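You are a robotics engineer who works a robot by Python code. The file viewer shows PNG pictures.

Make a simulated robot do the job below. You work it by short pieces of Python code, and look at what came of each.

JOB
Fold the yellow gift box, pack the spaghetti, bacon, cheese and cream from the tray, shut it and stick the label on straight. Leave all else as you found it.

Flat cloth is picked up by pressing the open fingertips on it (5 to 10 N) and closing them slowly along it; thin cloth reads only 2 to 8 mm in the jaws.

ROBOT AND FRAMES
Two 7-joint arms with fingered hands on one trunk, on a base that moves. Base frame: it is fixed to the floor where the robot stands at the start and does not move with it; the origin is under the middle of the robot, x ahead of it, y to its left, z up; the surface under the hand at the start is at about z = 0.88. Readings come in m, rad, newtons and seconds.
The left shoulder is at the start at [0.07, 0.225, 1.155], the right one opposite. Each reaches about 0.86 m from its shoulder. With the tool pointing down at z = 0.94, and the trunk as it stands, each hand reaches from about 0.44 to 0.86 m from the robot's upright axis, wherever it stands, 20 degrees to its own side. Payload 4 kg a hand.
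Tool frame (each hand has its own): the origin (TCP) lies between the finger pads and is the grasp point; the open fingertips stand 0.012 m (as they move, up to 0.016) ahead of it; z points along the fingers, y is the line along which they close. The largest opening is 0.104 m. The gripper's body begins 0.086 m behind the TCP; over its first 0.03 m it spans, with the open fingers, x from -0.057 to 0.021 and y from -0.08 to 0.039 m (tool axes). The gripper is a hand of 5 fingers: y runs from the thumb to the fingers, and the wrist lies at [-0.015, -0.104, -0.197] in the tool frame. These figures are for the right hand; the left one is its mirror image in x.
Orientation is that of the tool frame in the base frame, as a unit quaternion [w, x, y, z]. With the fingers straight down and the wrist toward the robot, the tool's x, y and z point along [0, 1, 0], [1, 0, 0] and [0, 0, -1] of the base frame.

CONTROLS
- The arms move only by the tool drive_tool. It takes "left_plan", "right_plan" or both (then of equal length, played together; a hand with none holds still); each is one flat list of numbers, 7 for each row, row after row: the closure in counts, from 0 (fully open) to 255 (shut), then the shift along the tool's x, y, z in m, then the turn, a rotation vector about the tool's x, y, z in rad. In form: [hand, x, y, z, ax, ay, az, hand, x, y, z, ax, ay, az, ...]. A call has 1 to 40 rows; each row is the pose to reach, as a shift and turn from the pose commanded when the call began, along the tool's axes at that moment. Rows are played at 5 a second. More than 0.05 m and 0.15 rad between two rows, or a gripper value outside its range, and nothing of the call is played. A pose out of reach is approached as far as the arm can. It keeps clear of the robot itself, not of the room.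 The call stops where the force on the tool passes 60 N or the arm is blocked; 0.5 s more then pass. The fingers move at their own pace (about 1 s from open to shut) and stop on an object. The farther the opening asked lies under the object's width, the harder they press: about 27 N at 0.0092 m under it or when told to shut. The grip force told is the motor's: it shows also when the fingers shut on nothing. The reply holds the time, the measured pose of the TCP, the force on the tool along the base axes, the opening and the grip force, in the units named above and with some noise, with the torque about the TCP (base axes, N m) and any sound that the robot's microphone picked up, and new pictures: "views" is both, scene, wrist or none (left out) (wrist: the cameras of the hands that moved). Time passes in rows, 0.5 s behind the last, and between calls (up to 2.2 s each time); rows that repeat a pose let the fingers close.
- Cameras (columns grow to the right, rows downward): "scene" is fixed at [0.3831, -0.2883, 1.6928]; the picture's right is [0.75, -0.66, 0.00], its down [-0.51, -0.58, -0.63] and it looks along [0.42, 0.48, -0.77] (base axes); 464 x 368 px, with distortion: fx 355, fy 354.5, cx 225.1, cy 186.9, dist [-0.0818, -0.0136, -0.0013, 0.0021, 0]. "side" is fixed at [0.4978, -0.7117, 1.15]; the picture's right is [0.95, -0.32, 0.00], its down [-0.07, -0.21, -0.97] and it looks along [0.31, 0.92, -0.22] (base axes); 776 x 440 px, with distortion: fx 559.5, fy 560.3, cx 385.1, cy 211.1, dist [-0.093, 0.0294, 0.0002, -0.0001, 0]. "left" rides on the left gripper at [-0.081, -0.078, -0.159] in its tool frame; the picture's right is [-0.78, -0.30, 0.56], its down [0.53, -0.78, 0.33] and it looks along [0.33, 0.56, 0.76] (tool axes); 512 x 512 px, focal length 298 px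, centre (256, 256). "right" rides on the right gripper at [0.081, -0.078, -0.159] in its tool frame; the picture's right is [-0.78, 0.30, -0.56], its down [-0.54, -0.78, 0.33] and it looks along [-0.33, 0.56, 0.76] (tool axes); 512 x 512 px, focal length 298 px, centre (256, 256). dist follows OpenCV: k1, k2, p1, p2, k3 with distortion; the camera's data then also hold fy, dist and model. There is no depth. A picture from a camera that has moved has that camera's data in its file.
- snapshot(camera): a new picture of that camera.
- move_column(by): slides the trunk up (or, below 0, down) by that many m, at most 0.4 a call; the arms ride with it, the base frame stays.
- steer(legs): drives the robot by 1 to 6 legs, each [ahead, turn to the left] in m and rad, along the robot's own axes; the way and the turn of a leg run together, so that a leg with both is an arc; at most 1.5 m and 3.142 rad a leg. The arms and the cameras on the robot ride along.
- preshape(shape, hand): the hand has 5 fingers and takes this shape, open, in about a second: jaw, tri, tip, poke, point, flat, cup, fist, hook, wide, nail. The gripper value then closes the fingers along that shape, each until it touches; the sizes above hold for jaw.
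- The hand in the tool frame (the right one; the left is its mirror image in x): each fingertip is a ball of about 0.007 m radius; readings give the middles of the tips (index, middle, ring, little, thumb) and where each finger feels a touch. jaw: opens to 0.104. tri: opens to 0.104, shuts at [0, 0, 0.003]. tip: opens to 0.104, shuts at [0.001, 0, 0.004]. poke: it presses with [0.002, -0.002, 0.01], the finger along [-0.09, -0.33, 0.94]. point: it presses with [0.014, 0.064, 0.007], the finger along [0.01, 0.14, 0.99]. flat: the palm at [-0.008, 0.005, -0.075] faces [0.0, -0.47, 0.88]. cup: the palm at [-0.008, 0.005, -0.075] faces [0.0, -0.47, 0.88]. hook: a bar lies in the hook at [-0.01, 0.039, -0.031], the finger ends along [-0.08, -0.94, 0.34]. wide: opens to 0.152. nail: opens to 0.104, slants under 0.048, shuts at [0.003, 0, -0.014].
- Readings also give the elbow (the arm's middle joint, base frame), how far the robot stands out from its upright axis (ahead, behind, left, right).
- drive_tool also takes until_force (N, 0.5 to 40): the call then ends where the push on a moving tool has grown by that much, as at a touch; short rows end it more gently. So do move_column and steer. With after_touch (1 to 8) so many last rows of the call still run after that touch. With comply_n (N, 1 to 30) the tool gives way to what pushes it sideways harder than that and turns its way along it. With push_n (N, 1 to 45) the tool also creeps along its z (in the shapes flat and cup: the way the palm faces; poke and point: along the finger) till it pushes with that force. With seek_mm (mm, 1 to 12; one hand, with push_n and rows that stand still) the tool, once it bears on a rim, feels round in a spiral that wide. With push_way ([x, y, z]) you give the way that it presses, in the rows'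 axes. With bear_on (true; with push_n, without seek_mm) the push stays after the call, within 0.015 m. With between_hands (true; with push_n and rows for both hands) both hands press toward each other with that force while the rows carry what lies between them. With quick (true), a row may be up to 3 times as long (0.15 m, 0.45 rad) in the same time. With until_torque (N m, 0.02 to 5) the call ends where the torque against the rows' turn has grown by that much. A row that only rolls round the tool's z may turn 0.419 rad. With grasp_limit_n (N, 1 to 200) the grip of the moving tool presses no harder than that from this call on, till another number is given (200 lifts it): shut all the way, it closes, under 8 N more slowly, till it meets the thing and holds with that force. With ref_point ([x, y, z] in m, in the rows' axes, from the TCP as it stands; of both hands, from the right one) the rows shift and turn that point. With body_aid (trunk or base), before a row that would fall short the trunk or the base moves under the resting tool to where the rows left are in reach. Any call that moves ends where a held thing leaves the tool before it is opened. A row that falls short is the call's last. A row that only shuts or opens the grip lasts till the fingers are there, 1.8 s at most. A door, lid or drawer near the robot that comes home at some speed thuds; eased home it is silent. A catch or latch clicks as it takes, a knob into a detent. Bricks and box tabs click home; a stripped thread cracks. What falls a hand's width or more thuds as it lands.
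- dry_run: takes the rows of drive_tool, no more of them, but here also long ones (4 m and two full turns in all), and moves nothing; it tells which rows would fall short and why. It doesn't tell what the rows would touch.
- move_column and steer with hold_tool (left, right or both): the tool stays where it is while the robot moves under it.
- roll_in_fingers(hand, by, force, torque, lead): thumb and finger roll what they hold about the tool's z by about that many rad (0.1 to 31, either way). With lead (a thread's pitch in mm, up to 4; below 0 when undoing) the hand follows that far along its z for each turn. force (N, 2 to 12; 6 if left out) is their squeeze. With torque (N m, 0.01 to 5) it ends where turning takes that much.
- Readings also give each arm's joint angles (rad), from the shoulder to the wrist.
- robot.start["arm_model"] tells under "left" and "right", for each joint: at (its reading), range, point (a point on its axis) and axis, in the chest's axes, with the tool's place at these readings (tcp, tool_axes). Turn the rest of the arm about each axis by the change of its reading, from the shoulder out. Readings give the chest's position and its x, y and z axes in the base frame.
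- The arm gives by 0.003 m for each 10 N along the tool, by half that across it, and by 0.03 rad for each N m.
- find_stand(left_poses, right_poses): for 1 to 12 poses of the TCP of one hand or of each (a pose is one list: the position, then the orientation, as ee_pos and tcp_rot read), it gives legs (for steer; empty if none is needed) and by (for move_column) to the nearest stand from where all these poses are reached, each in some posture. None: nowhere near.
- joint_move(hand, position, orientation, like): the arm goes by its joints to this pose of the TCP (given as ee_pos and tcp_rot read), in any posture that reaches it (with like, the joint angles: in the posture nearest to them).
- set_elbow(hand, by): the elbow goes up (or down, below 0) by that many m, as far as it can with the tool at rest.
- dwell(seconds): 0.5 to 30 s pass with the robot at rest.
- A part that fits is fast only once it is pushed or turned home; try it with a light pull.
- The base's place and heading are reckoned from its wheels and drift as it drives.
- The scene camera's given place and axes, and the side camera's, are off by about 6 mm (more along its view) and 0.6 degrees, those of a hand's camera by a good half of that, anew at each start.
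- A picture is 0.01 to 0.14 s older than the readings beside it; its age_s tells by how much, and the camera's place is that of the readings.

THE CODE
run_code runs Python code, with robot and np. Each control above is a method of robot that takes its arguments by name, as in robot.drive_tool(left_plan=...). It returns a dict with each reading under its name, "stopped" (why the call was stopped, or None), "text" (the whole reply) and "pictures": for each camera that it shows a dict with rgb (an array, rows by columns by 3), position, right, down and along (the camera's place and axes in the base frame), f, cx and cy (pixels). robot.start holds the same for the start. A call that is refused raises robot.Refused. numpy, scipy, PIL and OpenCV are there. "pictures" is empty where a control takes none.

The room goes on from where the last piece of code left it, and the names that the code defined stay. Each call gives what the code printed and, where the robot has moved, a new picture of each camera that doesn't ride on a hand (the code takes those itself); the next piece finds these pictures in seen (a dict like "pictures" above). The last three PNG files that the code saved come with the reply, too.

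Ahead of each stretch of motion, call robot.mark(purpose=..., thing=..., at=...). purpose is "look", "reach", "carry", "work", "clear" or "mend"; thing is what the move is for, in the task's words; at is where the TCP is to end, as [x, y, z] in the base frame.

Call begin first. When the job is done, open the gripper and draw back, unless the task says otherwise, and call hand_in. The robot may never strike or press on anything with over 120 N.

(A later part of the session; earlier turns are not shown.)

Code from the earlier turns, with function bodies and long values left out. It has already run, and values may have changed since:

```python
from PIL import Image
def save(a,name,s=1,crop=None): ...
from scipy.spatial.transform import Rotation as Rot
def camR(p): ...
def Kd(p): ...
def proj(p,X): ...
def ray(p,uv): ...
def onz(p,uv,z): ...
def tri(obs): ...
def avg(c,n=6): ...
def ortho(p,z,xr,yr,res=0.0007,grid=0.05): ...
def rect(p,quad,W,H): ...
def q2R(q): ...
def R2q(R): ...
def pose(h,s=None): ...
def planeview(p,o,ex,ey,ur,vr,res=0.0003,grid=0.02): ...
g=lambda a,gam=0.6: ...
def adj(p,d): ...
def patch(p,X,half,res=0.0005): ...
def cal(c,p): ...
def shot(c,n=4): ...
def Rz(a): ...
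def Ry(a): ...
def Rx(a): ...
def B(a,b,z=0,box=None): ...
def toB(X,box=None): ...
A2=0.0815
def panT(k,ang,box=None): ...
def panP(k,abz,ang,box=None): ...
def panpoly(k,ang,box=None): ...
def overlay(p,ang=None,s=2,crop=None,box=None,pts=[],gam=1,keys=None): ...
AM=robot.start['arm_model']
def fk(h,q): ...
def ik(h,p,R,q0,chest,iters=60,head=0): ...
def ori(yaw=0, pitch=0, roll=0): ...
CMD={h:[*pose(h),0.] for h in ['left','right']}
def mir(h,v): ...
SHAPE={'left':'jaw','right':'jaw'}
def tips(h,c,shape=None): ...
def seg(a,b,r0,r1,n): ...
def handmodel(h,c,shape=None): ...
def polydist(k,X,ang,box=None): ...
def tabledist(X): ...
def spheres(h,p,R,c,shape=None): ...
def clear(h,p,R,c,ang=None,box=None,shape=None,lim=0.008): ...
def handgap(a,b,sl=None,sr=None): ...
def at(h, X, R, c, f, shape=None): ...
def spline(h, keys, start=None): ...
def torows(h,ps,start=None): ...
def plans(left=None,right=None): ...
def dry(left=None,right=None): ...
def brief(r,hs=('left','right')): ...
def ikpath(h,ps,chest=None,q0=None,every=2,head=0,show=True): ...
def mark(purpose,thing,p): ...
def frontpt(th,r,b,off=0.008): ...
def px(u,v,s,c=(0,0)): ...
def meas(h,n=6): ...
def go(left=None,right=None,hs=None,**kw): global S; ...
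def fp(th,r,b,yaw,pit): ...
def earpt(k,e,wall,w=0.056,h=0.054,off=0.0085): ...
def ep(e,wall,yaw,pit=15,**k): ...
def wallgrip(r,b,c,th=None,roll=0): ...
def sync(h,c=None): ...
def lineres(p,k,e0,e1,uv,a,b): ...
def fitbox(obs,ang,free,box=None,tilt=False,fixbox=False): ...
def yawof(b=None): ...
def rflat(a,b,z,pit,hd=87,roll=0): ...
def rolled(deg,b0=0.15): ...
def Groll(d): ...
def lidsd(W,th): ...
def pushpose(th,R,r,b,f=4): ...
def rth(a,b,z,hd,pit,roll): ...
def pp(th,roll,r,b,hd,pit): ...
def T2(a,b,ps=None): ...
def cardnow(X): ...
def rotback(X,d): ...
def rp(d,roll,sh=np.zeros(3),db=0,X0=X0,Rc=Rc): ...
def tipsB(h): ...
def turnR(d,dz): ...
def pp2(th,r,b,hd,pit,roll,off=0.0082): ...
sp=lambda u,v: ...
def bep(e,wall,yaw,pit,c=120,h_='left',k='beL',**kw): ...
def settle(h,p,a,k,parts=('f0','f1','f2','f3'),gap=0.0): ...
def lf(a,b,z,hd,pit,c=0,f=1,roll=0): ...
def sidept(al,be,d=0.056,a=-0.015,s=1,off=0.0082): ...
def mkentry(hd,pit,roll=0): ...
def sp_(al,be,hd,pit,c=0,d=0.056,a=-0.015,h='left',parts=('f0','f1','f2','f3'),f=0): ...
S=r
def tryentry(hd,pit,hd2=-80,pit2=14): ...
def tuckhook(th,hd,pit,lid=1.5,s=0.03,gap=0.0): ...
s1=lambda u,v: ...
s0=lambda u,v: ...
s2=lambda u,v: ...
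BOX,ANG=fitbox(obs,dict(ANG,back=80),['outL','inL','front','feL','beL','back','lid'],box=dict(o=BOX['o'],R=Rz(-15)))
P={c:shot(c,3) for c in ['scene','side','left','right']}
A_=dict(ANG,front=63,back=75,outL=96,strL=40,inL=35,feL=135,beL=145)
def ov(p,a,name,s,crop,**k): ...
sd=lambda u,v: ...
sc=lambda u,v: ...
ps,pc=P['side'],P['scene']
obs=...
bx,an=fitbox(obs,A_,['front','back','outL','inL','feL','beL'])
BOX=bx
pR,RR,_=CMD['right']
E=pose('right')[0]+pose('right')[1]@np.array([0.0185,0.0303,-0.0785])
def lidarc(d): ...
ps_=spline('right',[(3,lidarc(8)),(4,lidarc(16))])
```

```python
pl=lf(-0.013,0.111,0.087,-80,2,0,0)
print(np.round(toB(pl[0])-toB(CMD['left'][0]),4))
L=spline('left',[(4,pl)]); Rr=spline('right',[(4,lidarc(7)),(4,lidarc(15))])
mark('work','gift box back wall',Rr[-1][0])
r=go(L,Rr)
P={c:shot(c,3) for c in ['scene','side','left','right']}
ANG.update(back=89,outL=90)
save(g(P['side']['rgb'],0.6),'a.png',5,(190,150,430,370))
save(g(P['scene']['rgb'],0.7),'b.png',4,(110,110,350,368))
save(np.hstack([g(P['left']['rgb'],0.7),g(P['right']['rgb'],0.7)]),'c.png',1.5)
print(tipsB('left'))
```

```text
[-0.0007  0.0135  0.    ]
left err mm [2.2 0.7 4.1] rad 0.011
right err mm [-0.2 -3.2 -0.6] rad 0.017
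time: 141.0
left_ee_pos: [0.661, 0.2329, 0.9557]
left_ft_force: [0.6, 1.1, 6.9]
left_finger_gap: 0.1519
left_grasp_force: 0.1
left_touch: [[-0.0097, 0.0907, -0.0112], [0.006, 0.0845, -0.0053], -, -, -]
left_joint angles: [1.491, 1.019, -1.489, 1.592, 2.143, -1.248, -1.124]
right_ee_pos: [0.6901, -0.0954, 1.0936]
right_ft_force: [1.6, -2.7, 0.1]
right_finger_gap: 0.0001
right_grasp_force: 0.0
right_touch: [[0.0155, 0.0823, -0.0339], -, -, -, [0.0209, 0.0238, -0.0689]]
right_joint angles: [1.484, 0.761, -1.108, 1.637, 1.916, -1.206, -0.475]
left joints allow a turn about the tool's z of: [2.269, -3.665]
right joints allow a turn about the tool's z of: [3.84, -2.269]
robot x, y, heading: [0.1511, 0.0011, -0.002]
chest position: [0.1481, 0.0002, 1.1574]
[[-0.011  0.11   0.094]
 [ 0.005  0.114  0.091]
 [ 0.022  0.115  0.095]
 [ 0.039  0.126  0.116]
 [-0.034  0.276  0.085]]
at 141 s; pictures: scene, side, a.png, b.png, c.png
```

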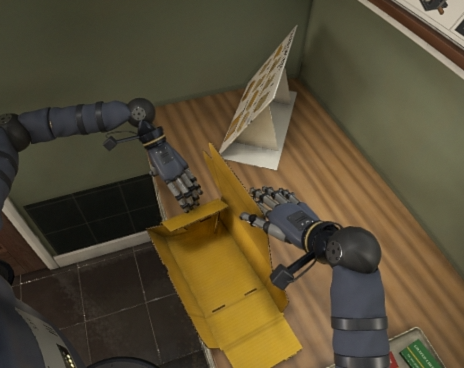

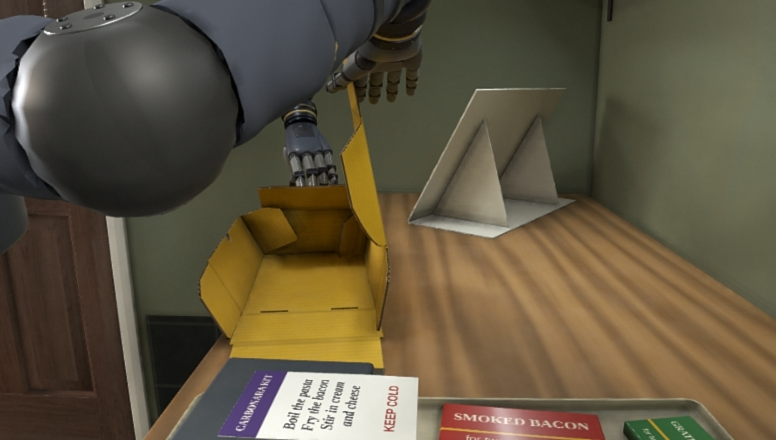

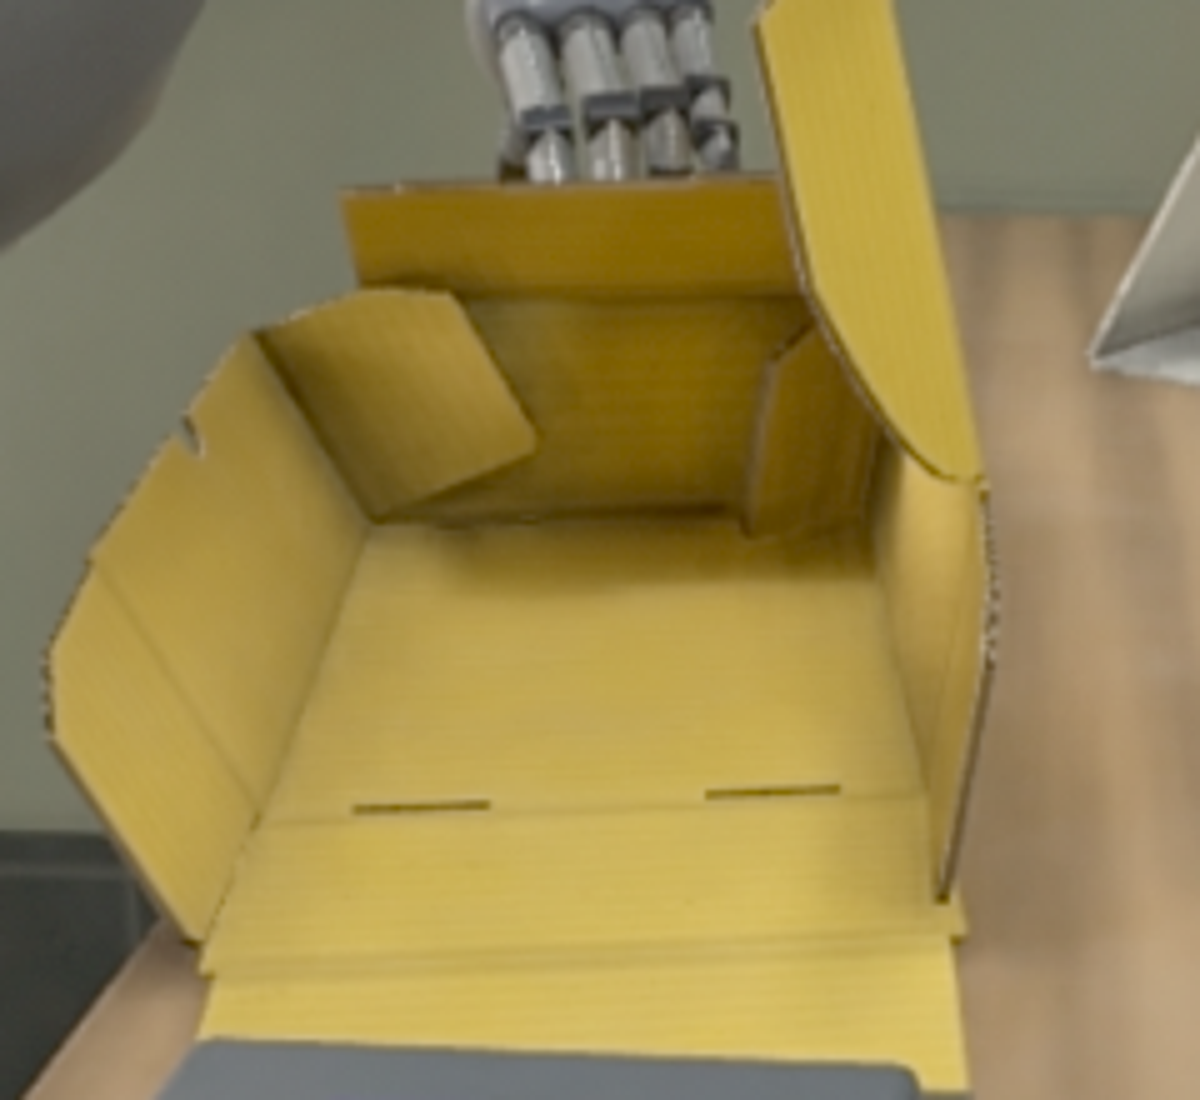

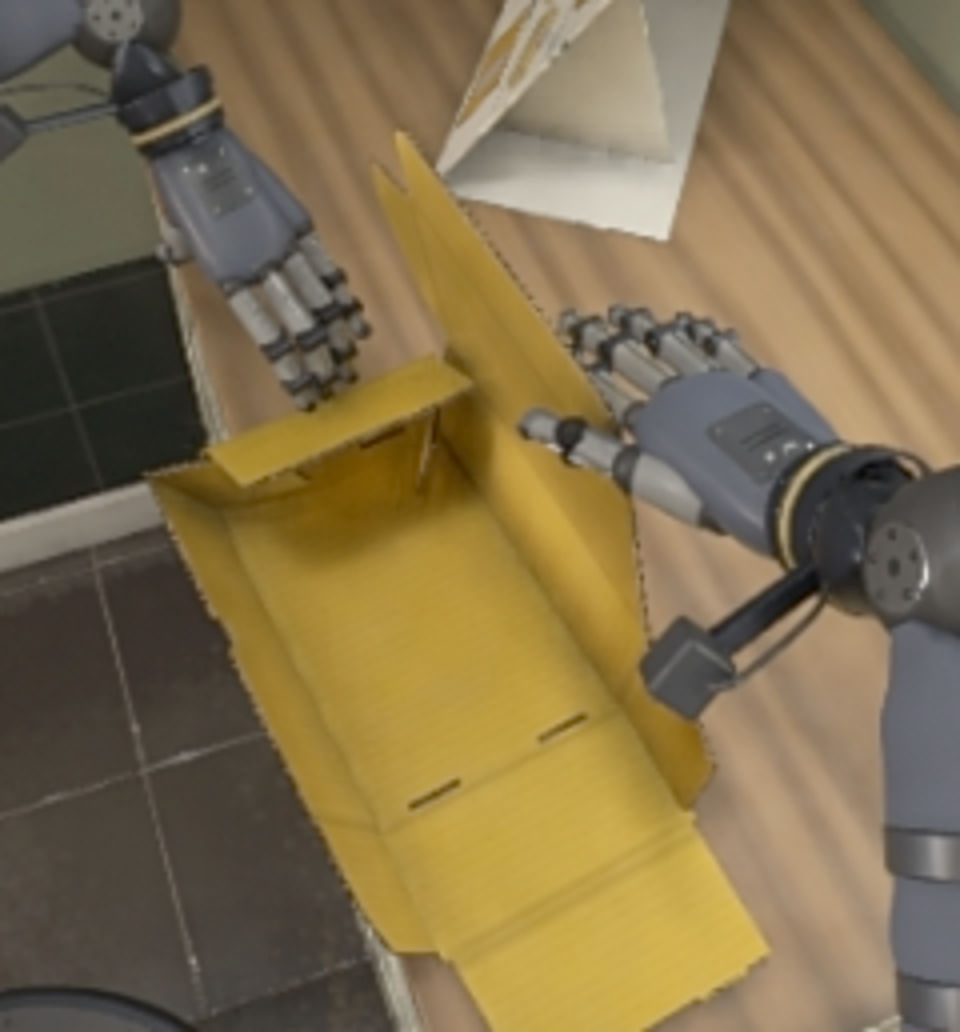

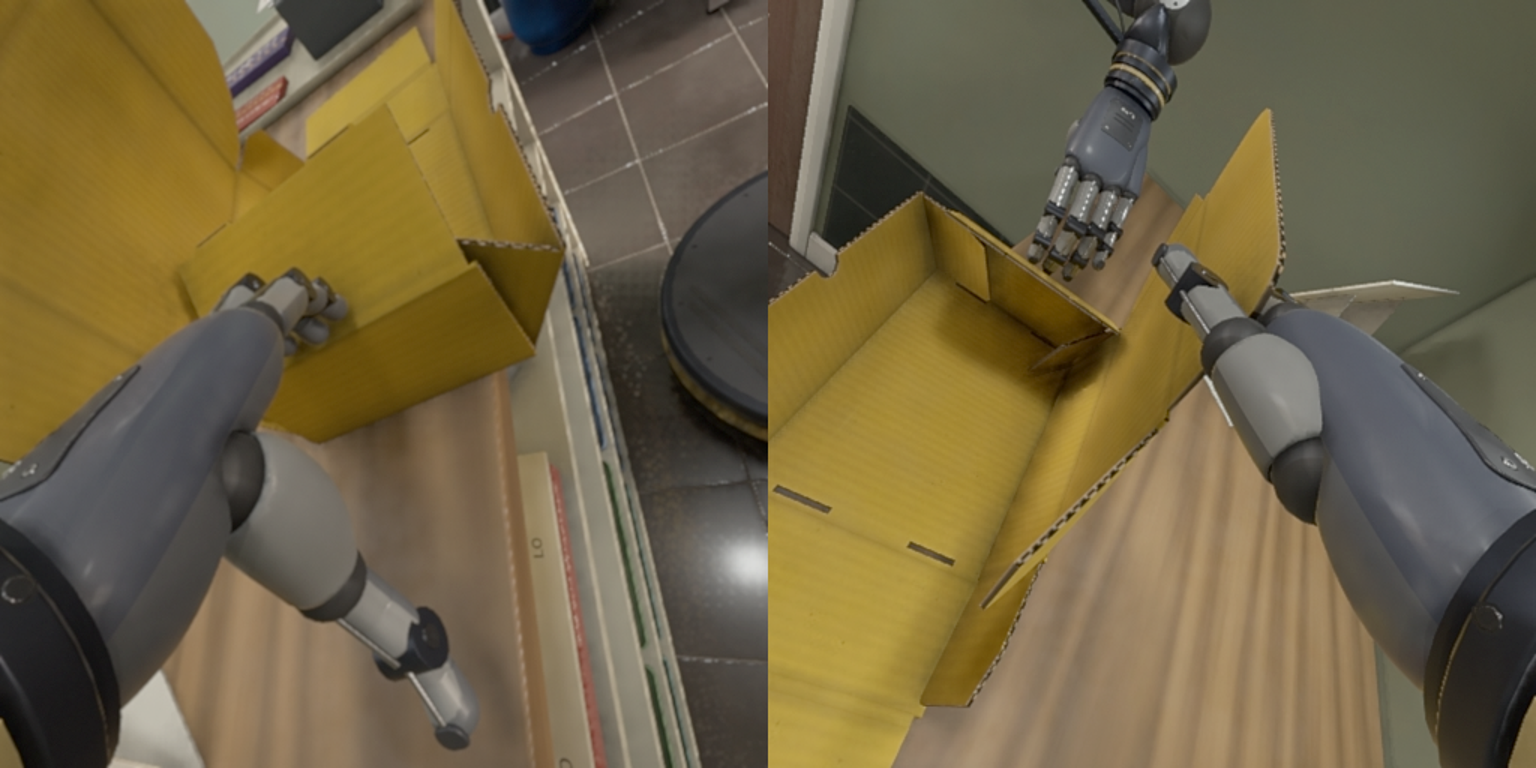

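```python
sd=lambda u,v:px(u,v,5,(190,150)); sc=lambda u,v:px(u,v,4,(110,110))
ps,pc=P['side'],P['scene']
obs=[(ps,'feL',(-0.0835,0.199),sd(537,442)),(ps,'feL',(-0.1415,0.199),sd(450,293)),(ps,'beL',(0.0835,0.199),sd(748,536)),(ps,'beL',(0.1415,0.199),sd(768,362)),
(ps,'inL',(-0.076,0.286),sd(342,190)),(ps,'front',(-0.1585,0.1212),sd(250,333)),(ps,'front',(-0.1585,-0.1212),sd(92,560)),
(ps,'back',(0.1585,-0.1212),sd(985,492)),(ps,'outR',(-0.082,-0.2028),sd(200,973)),(ps,'outR',(0.082,-0.2028),sd(966,937)),
(pc,'inL',(-0.076,0.286),sc(243,487)),(pc,'inL',(0.076,0.286),sc(473,383)),(pc,'front',(-0.1585,0.1212),sc(147,474)),(pc,'inR',(0.076,-0.286),sc(770,950)),(pc,'beL',(0.0835,0.199),sc(420,492)),
(pc,'inL',(-0.079,0.21),sc(205,452)),(pc,'inL',(0.079,0.21),sc(436,353))]
bx,an=fitbox(obs,ANG,['front','back','outL','inL','feL','beL'],tilt=True)
bx,an=fitbox(obs,ANG,['front','back','outL','inL','feL','beL'])
ov(P['side'],an,'a.png',5,(190,150,430,370),box=bx,gam=0.6)
ov(P['right'],an,'b.png',4,(0,100,280,340),box=bx,gam=0.6)
save(g(shot('right',8)['rgb'],0.5),'c.png',7,(90,120,260,280))
```

```text
o [0.6391, 0.0405, 0.8829] zyx [-13.08, -0.59, 0.06] {'front': 61.4, 'back': 78.8, 'outL': 97.0, 'inL': 12.9, 'feL': 117.1, 'beL': 144.5} res [1.7, 1.2, -0.6, -0.2, -1.0, 0.7, 1.1, -0.7, -0.9, -0.2, -0.4, -0.9, -0.4, 0.8, -0.5, 0.8, 1.4, -0.4, -0.5, -1.1, -0.1, -0.2, 1.3, 0.2, -0.5, -0.4, -0.1, 0.3, -0.5, 1.5, 0.4, -0.7, -0.3, -0.1]
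o [0.6388, 0.0417, 0.882] zyx [-12.92, 0.0, 0.0] {'front': 61.1, 'back': 78.7, 'outL': 97.4, 'inL': 12.4, 'feL': 116.6, 'beL': 144.6} res [1.5, 1.1, -0.6, -0.3, -1.4, 1.4, 1.2, 0.0, -0.5, -0.2, -0.7, -1.0, -0.2, 0.3, -0.1, 1.8, 1.5, -0.9, -0.6, -0.3, 0.1, -0.4, 1.3, 0.2, -0.8, -0.5, -0.5, -0.1, -0.8, 1.5, 0.3, -0.7, -0.5, 0.2]
at 141 s; pictures: a.png, b.png, c.png
```

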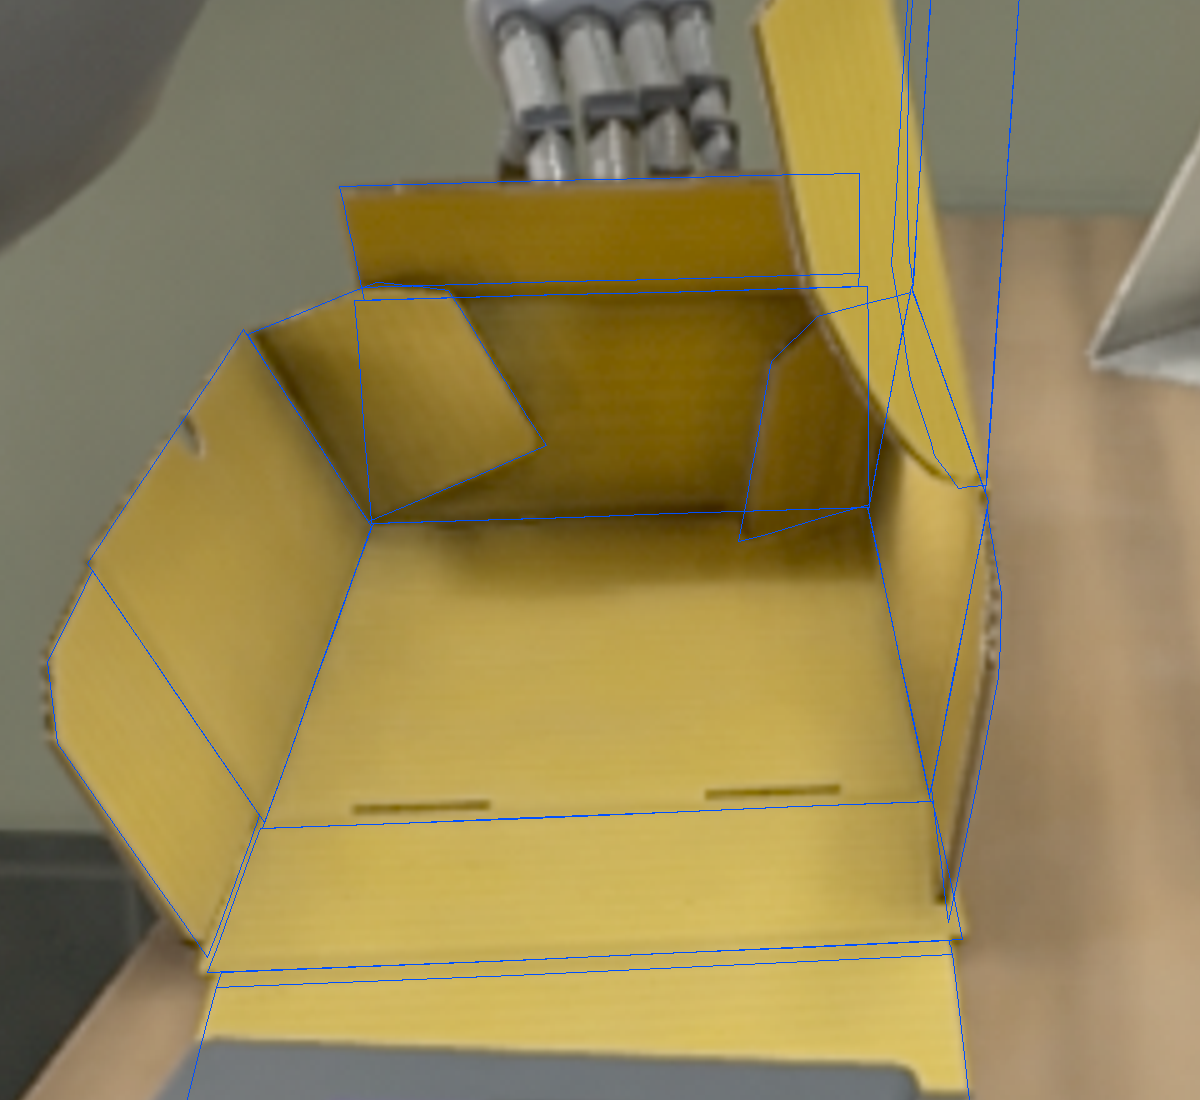

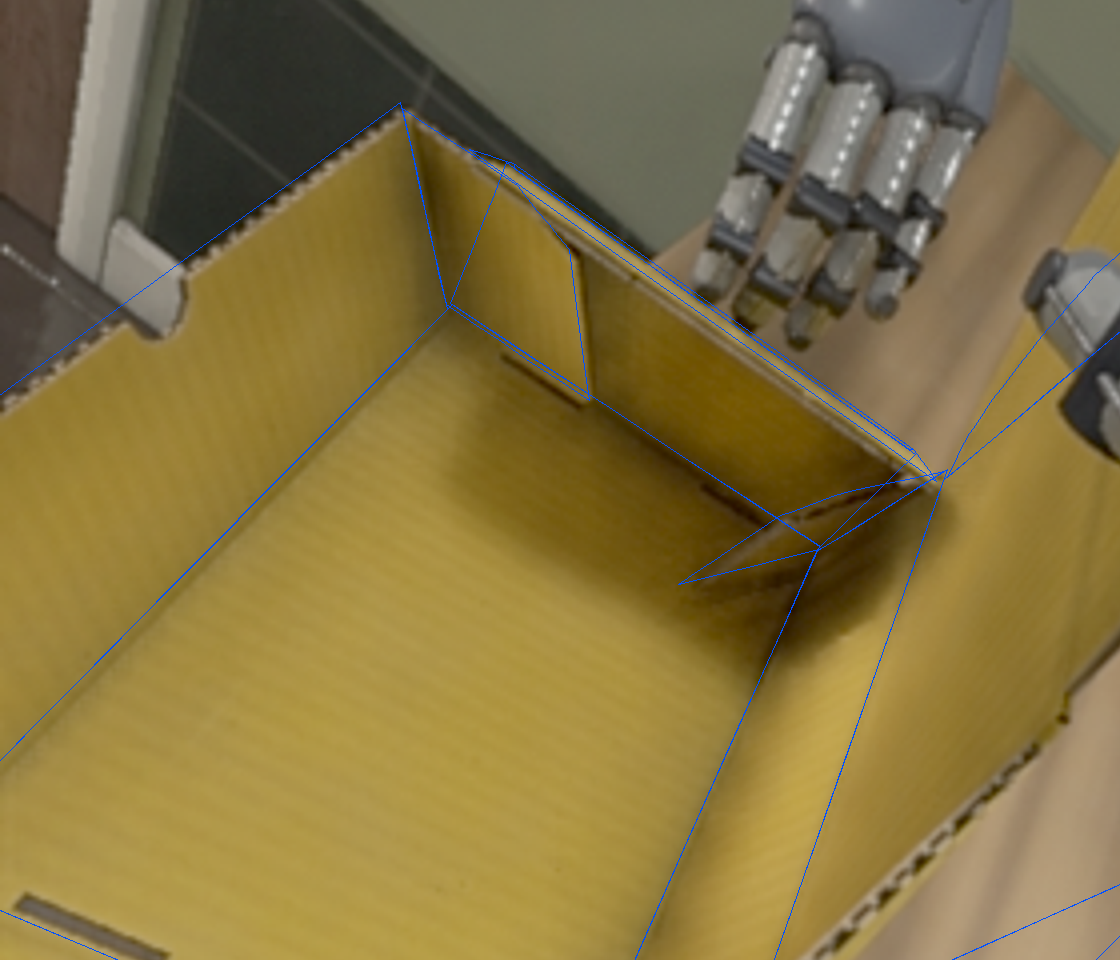

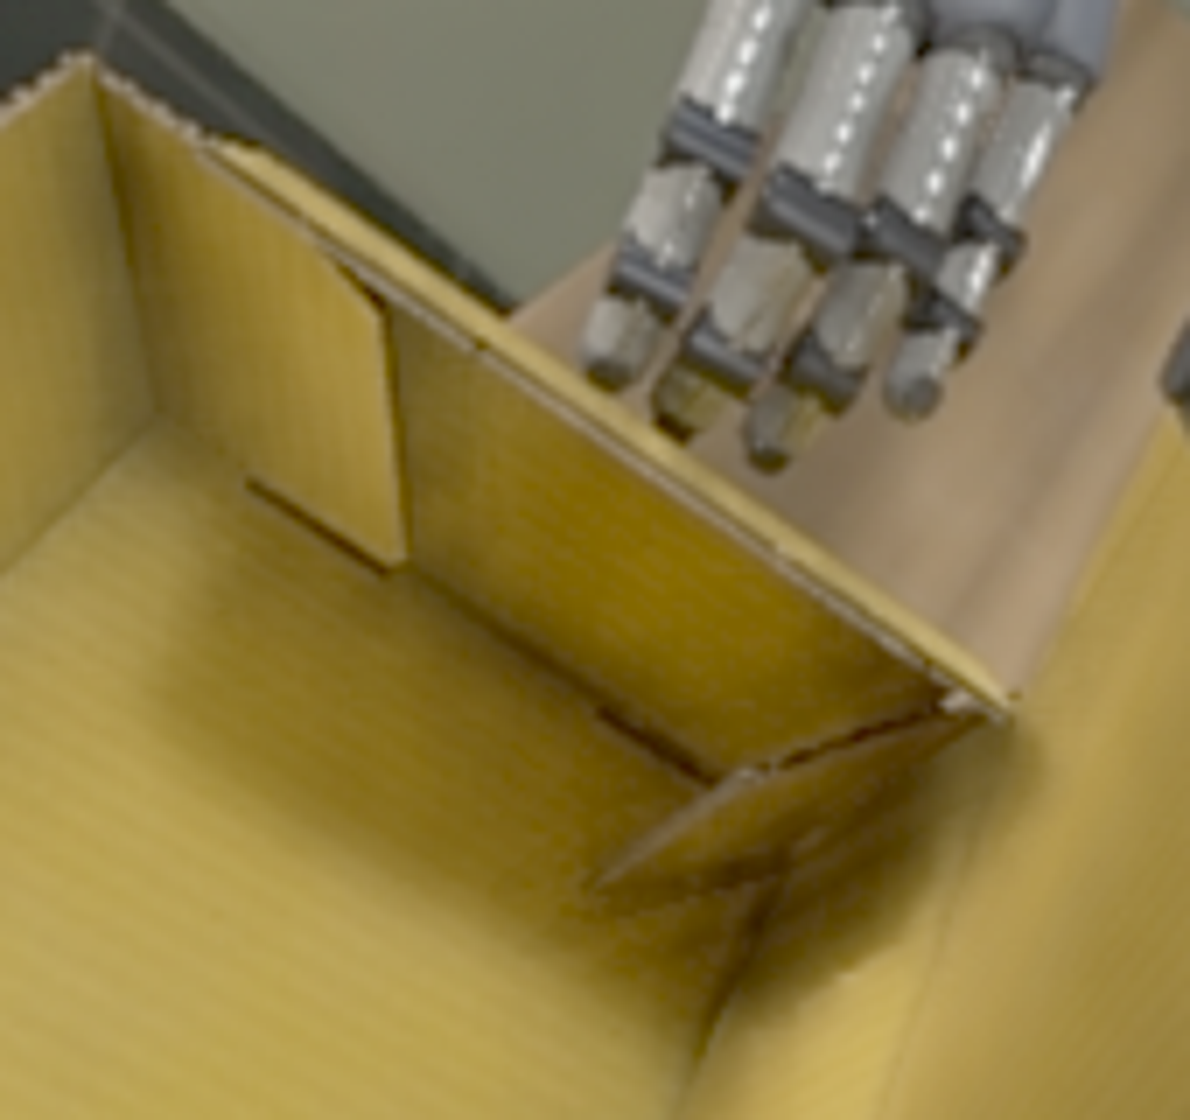

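```python
BOX=bx; YB=float(Rot.from_matrix(BOX['R']).as_euler('ZYX',degrees=True)[0]); ANG.update(an); ANG.update(strL=24,inL=23.5,lid=24)
print(toB(pose('right')[0]),tipsB('right'))
ov(P['side'],ANG,'a.png',3,(170,50,450,370),gam=0.7)
# table edge in box frame
n=np.array([0.924,-0.383,0]); 
for b in (-0.125,-0.04,0.125):
    X=B(0,b); print(b, -((X-[0.55,0.018,0.88])@n)/(BOX['R'][:,0]@n))
Arest=dict(ANG,back=68,lid=18)
pR,RR,_=CMD['right']; dB=lambda a,b,z:BOX['R']@np.array([a,b,z])
k1=(pR+dB(0.055,-0.012,0.008),RR,0); k2=(pR+dB(0.07,-0.065,0.05),ori(YB+80,12),0); k3=(B(0.0,-0.16,0.27),ori(YB+50,14),0)
R1=spline('right',[(4,k1),(3,k2),(5,k3)])
for i,p in enumerate(R1): print(i,np.round(toB(p[0]),3),clear('right',*p,Arest,lim=0.012))
print(clear('right',*k3,Arest,shape='jaw',lim=0.03))
def fg(th,pit,c,r=0.022,b=-0.04,dz=0): return (frontpt(th,r,b,0)+[0,0,dz],ori(YB,pit),c)
for th,pit,c in ((61,22,130),(61,22,255),(75,5,255),(90,-8,255),(90,-12,255)):
    print(th,pit,clear('right',*fg(th,pit,c),dict(Arest,front=th),shape='jaw',lim=0.01),handgap((*pose('left'),0),fg(th,pit,c),sr='jaw'))
    W,rr,nm=spheres('right',*fg(th,pit,c),'jaw'); u=nm=='thumb'; d=polydist('front',W[u],dict(Arest,front=th))-rr[u]; print(np.round(d*1000))
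q=ikpath('right',R1+spline('right',[(8,fg(61,22,130)),(6,fg(90,-12,255))],k3))
print(AM['right']['range'])
```

```text
[ 0.08064695 -0.12214091  0.2116    ] [[ 0.072 -0.033  0.256]
 [ 0.092 -0.023  0.251]
 [ 0.114 -0.033  0.255]
 [ 0.137 -0.056  0.264]
 [ 0.039 -0.077  0.27 ]]
-0.125 -0.09513200767820645
-0.04 -0.08076586054281266
0.125 -0.052878633750577775
0 [ 0.091 -0.118  0.213] ['lid-f2 11', 'tuck-f2 -8']
1 [ 0.109 -0.12   0.214] ['tuck-palm -5']
2 [ 0.126 -0.124  0.217] ['tuck-f0 -2']
3 [ 0.135 -0.131  0.22 ] ['tuck-f0 -10']
4 [ 0.141 -0.149  0.232] ['tuck-f0 -3']
5 [ 0.147 -0.172  0.251] ['tuck-f0 9']
6 [ 0.15  -0.184  0.262] []
7 [ 0.137 -0.182  0.265] []
8 [ 0.105 -0.178  0.267] ['tuck-f0 1']
9 [ 0.064 -0.172  0.269] ['tuck-f1 3']
10 [ 0.026 -0.166  0.27 ] []
11 [ 0.   -0.16  0.27] []
[]
61 22 [] (np.float64(0.139), 'f0', 'f0')
[23. 20. 19. 19. 20. 24. 28. 29. 29. 28. 28. 27. 27. 26. 26. 26. 25.]
61 22 ['front-f0 -2'] (np.float64(0.145), 'f0', 'f0')
[23. 18. 14. 11. 10. 11. 13. 15. 13. 12. 10.  8.  7.  5.  4.  2.  0.]
75 5 ['base-f0 10', 'front-f0 -2'] (np.float64(0.136), 'f0', 'palm')
[22. 17. 12.  9.  7.  8. 11. 12. 11. 10.  8.  7.  6.  4.  3.  2.  0.]
90 -8 ['base-f0 9', 'front-f0 -2'] (np.float64(0.128), 'f0', 'palm')
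[23. 18. 13. 10.  9. 10. 13. 14. 13. 11.  9.  8.  6.  5.  3.  2.  0.]
90 -12 ['base-f0 9', 'front-f0 -2'] (np.float64(0.126), 'f0', 'palm')
[22. 16. 11.  8.  6.  6.  9. 11.  9.  8.  7.  6.  5.  4.  3.  2.  0.]
0 [ 1.47  0.73 -1.09  1.58  1.91 -1.24 -0.52] e0 a0 elb [ 0.48 -0.43  1.14]
2 [ 1.48  0.67 -1.06  1.42  1.92 -1.3  -0.61] e0 a0 elb [ 0.49 -0.42  1.14]
4 [ 1.5   0.69 -1.03  1.36  1.92 -1.35 -0.64] e0 a0 elb [ 0.48 -0.42  1.15]
6 [ 1.55  0.77 -1.01  1.4   1.89 -1.35 -0.51] e0 a0 elb [ 0.47 -0.44  1.16]
8 [ 1.56  0.9  -1.04  1.73  1.73 -1.22 -0.09] e0 a0 elb [ 0.44 -0.47  1.17]
10 [ 1.65  0.99 -1.09  2.13  1.5  -1.22  0.49] e0 a0 elb [ 0.41 -0.49  1.18]
12 [ 1.69  0.95 -1.16  2.32  1.3  -1.28  0.86] e0 a0 elb [ 0.42 -0.48  1.19]
14 [ 1.78  0.72 -1.53  2.48  0.87 -1.47  1.5 ] e1 a0 elb [ 0.47 -0.43  1.21]
16 [ 1.7   0.27 -1.82  2.42  0.65 -1.89  2.09] e0 a0 elb [ 0.54 -0.29  1.19]
18 [ 1.74 -0.09 -2.05  2.22  0.83 -1.94  2.55] e0 a0 elb [ 0.54 -0.18  1.2 ]
20 [ 1.72 -0.1  -2.04  2.18  0.86 -1.93  2.55] e0 a0 elb [ 0.54 -0.17  1.2 ]
22 [ 1.74  0.04 -1.94  2.17  0.97 -1.74  2.39] e0 a0 elb [ 0.55 -0.22  1.2 ]
24 [ 1.72  0.18 -1.85  2.09  1.14 -1.57  2.17] e0 a0 elb [ 0.54 -0.26  1.2 ]
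25 [ 1.71  0.21 -1.82  2.05  1.2  -1.53  2.1 ] e0 a0 elb [ 0.54 -0.28  1.2 ]
[[-1.15192, 2.96706], [-0.40143, 2.56563], [-2.56563, 2.56563], [0.03491, 2.51327], [-2.86234, 2.86234], [-2.00713, 2.00713], [-3.00197, 3.00197]]
at 141 s; pictures: a.png
```

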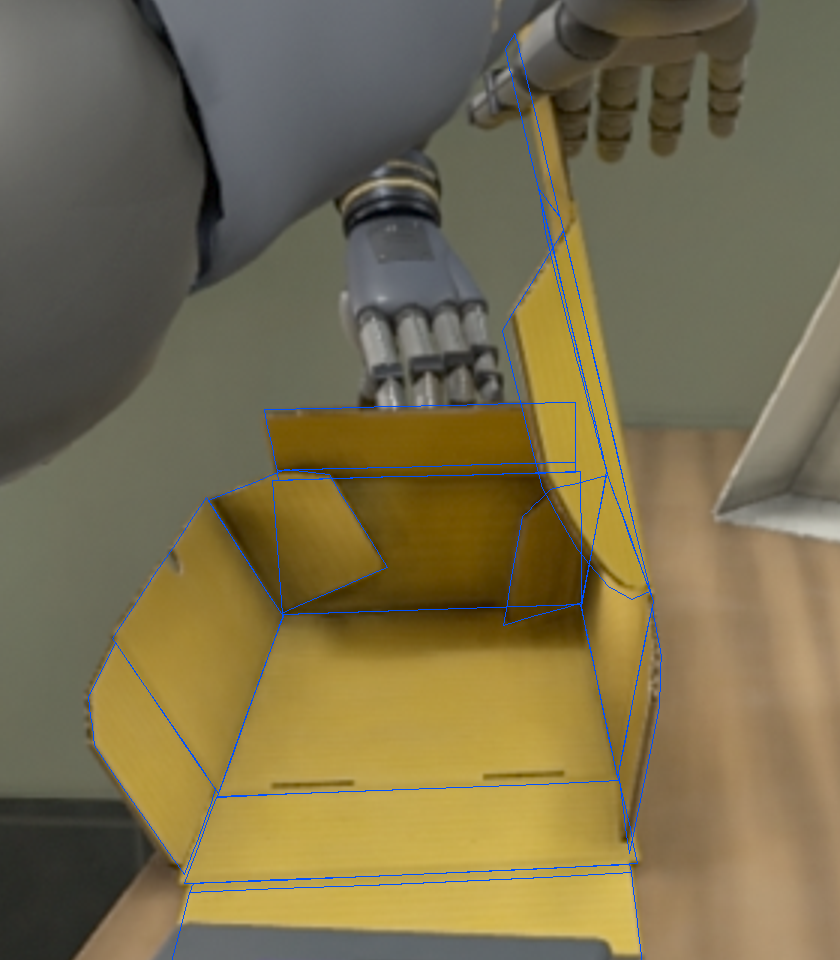

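```python
def rpin(a,b,z,hd,pit,c=0,roll=0): return at('right',B(a,b,z),ori(YB+hd,pit,roll),c,1,'jaw')
def thwall(p,k='front',part='thumb'):
    W,rr,nm=spheres('right',*p,'jaw'); u=np.isin(nm,[part,'palm','wrist'])
    for th in np.arange(125,40,-0.5):
        d=polydist(k,W[u],dict(Arest,**{k:th}))-rr[u]
        if d.min()<0: return th,str(nm[u][d.argmin()]),np.round(toB(W[u][d.argmin()]),3).tolist()
for hd in (35,50):
  for a in (-0.045,-0.03):
    for c in (0,60,120):
        p=rpin(a,-0.005,0.0105,hd,0,c); print(hd,a,c,thwall(p),np.round(toB(p[0]+p[1]@tips('right',c,'jaw')[4]),3),clear('right',*p,dict(Arest,front=90),shape='jaw',lim=0.004),handgap(lf(0.005,0.09,0.09,-80,2),p,sr='jaw'))
k2=(pR+dB(0.065,-0.06,0.06),ori(YB+82,12),0); k3=(B(-0.01,-0.17,0.30),ori(YB+65,10),0)
R1=spline('right',[(4,k1),(3,k2),(5,k3)])
for i,p in enumerate(R1): print(i,np.round(toB(p[0]),3),clear('right',*p,Arest,lim=0.012))
R2=spline('right',[(6,rpin(-0.06,-0.02,0.10,50,2)),(5,rpin(-0.045,-0.005,0.0105,50,0))],k3)
q=ikpath('right',R1+R2)
```

```text
35 -0.045 0 (np.float64(52.5), 'thumb', [-0.14, -0.056, 0.064]) [-0.148 -0.064  0.012] ['base-f1 2', 'front-f0 -6'] (np.float64(0.089), 'f0', 'f1')
35 -0.045 60 (np.float64(64.5), 'thumb', [-0.125, -0.045, 0.077]) [-0.128 -0.05   0.012] ['base-f1 2', 'front-f0 3'] (np.float64(0.079), 'f0', 'f0')
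35 -0.045 120 (np.float64(76.0), 'thumb', [-0.111, -0.035, 0.083]) [-0.108 -0.036  0.012] ['base-f1 2'] (np.float64(0.072), 'f0', 'f0')
35 -0.03 0 (np.float64(70.5), 'thumb', [-0.119, -0.052, 0.077]) [-0.133 -0.064  0.012] ['base-f1 2'] (np.float64(0.084), 'f0', 'f0')
35 -0.03 60 (np.float64(79.0), 'thumb', [-0.107, -0.043, 0.084]) [-0.113 -0.05   0.012] ['base-f1 2'] (np.float64(0.073), 'f0', 'f0')
35 -0.03 120 (np.float64(88.5), 'thumb', [-0.096, -0.035, 0.083]) [-0.093 -0.036  0.012] ['base-f1 2', 'front-thumb 2'] (np.float64(0.067), 'f0', 'f0')
50 -0.045 0 (np.float64(71.0), 'thumb', [-0.119, -0.073, 0.077]) [-0.129 -0.088  0.012] ['base-f1 2', 'front-f0 -5'] (np.float64(0.089), 'f0', 'f1')
50 -0.045 60 (np.float64(76.5), 'thumb', [-0.112, -0.065, 0.077]) [-0.114 -0.07   0.012] ['base-f1 2', 'front-f0 2'] (np.float64(0.08), 'f0', 'f1')
50 -0.045 120 (np.float64(84.5), 'thumb', [-0.101, -0.051, 0.083]) [-0.098 -0.051  0.012] ['base-f1 2'] (np.float64(0.075), 'f0', 'f1')
50 -0.03 0 (np.float64(83.5), 'thumb', [-0.102, -0.07, 0.083]) [-0.114 -0.088  0.012] ['base-f1 2'] (np.float64(0.085), 'f0', 'f1')
50 -0.03 60 (np.float64(89.0), 'thumb', [-0.095, -0.062, 0.084]) [-0.099 -0.07   0.012] ['base-f1 2', 'front-thumb 1'] (np.float64(0.077), 'f0', 'f0')
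50 -0.03 120 (np.float64(123.5), 'thumb', [-0.083, -0.051, 0.012]) [-0.083 -0.051  0.012] ['base-f1 2', 'front-thumb -7'] (np.float64(0.07), 'f0', 'f0')
0 [ 0.092 -0.118  0.213] ['lid-f2 11', 'tuck-f2 -8']
1 [ 0.11  -0.12   0.214] ['tuck-palm -5']
2 [ 0.127 -0.124  0.217] ['tuck-f0 -3']
3 [ 0.135 -0.131  0.22 ] ['tuck-f0 -10']
4 [ 0.139 -0.147  0.233] ['tuck-f0 -5']
5 [ 0.143 -0.168  0.256] ['tuck-f0 5']
6 [ 0.145 -0.179  0.272] []
7 [ 0.131 -0.179  0.281] []
8 [ 0.098 -0.178  0.288] []
9 [ 0.056 -0.176  0.294] []
10 [ 0.016 -0.173  0.299] []
11 [-0.01 -0.17  0.3 ] []
0 [ 1.47  0.73 -1.09  1.58  1.91 -1.24 -0.52] e0 a0 elb [ 0.48 -0.43  1.14]
2 [ 1.48  0.67 -1.06  1.41  1.92 -1.3  -0.62] e0 a0 elb [ 0.49 -0.42  1.14]
4 [ 1.5   0.69 -1.03  1.37  1.93 -1.35 -0.63] e0 a0 elb [ 0.48 -0.42  1.15]
6 [ 1.57  0.75 -1.01  1.38  1.9  -1.38 -0.52] e0 a0 elb [ 0.47 -0.44  1.17]
8 [ 1.6   0.85 -1.02  1.64  1.84 -1.32 -0.22] e0 a0 elb [ 0.45 -0.46  1.17]
10 [ 1.68  0.95 -1.03  1.98  1.76 -1.3   0.18] e0 a0 elb [ 0.42 -0.48  1.19]
12 [ 1.71  0.94 -1.07  2.14  1.68 -1.29  0.42] e0 a0 elb [ 0.42 -0.48  1.2 ]
14 [ 1.7   0.8  -1.24  2.33  1.39 -1.28  0.83] e0 a0 elb [ 0.46 -0.45  1.2 ]
16 [ 1.64  0.58 -1.45  2.39  1.09 -1.36  1.21] e0 a0 elb [ 0.5  -0.39  1.18]
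18 [ 1.56  0.51 -1.57  2.37  0.92 -1.36  1.28] e0 a0 elb [ 0.52 -0.37  1.15]
20 [ 1.47  0.49 -1.64  2.32  0.81 -1.32  1.27] e0 a0 elb [ 0.52 -0.36  1.13]
22 [ 1.41  0.49 -1.66  2.27  0.75 -1.29  1.24] e0 a0 elb [ 0.52 -0.36  1.11]
at 141 s; pictures: none, as the robot has not moved
```

```python
k1=(pR+dB(0.055,-0.012,0.01),RR,0);k2=(pR+dB(0.068,-0.06,0.06),ori(YB+82,12),0); k3=(B(-0.02,-0.15,0.285),ori(YB+62,9),0)
R1=spline('right',[(4,k1),(3,k2),(5,k3)])
for i,p in enumerate(R1[5:]): print(i,clear('right',*p,Arest,lim=0.012))
print(clear('right',*k3,Arest,shape='jaw',lim=0.03))
mark('reach','gift box front wall',k3[0])
go(right=R1)
S=robot.preshape(shape='jaw',hand='right'); SHAPE['right']='jaw'
P={c:shot(c,3) for c in ['scene','side','right']}
ov(P['side'],Arest,'a.png',4,(170,100,450,370),gam=0.7)
ov(P['scene'],Arest,'b.png',4,(110,110,350,368),gam=0.7)
ov(P['right'],Arest,'c.png',2,None,gam=0.7)
```

```text
0 ['tuck-f0 7']
1 []
2 []
3 ['tuck-f1 11']
4 []
5 []
6 []
[]
right err mm [-0.4 -1.4 -1.2] rad 0.006
time: 144.1
left_ee_pos: [0.661, 0.2326, 0.9509]
left_ft_force: [-0.8, 0.5, 0.4]
left_finger_gap: 0.1516
left_grasp_force: 0.1
left_touch: [-, [0.0106, 0.0942, -0.0283], -, -, -]
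left_joint angles: [1.494, 1.016, -1.485, 1.597, 2.122, -1.257, -1.108]
right_ee_pos: [0.5854, -0.1014, 1.1658]
right_ft_force: [0.2, 0.7, -0.3]
right_finger_gap: 0.0001
right_grasp_force: 0.0
right_joint angles: [1.796, 0.923, -1.143, 2.115, 1.689, -1.274, 0.447]
right joints allow a turn about the tool's z of: [3.142, -3.142]
robot x, y, heading: [0.1511, 0.0011, -0.002]
chest position: [0.148, 0.0002, 1.1536]
at 145 s; pictures: scene, side, a.png, b.png, c.png
```

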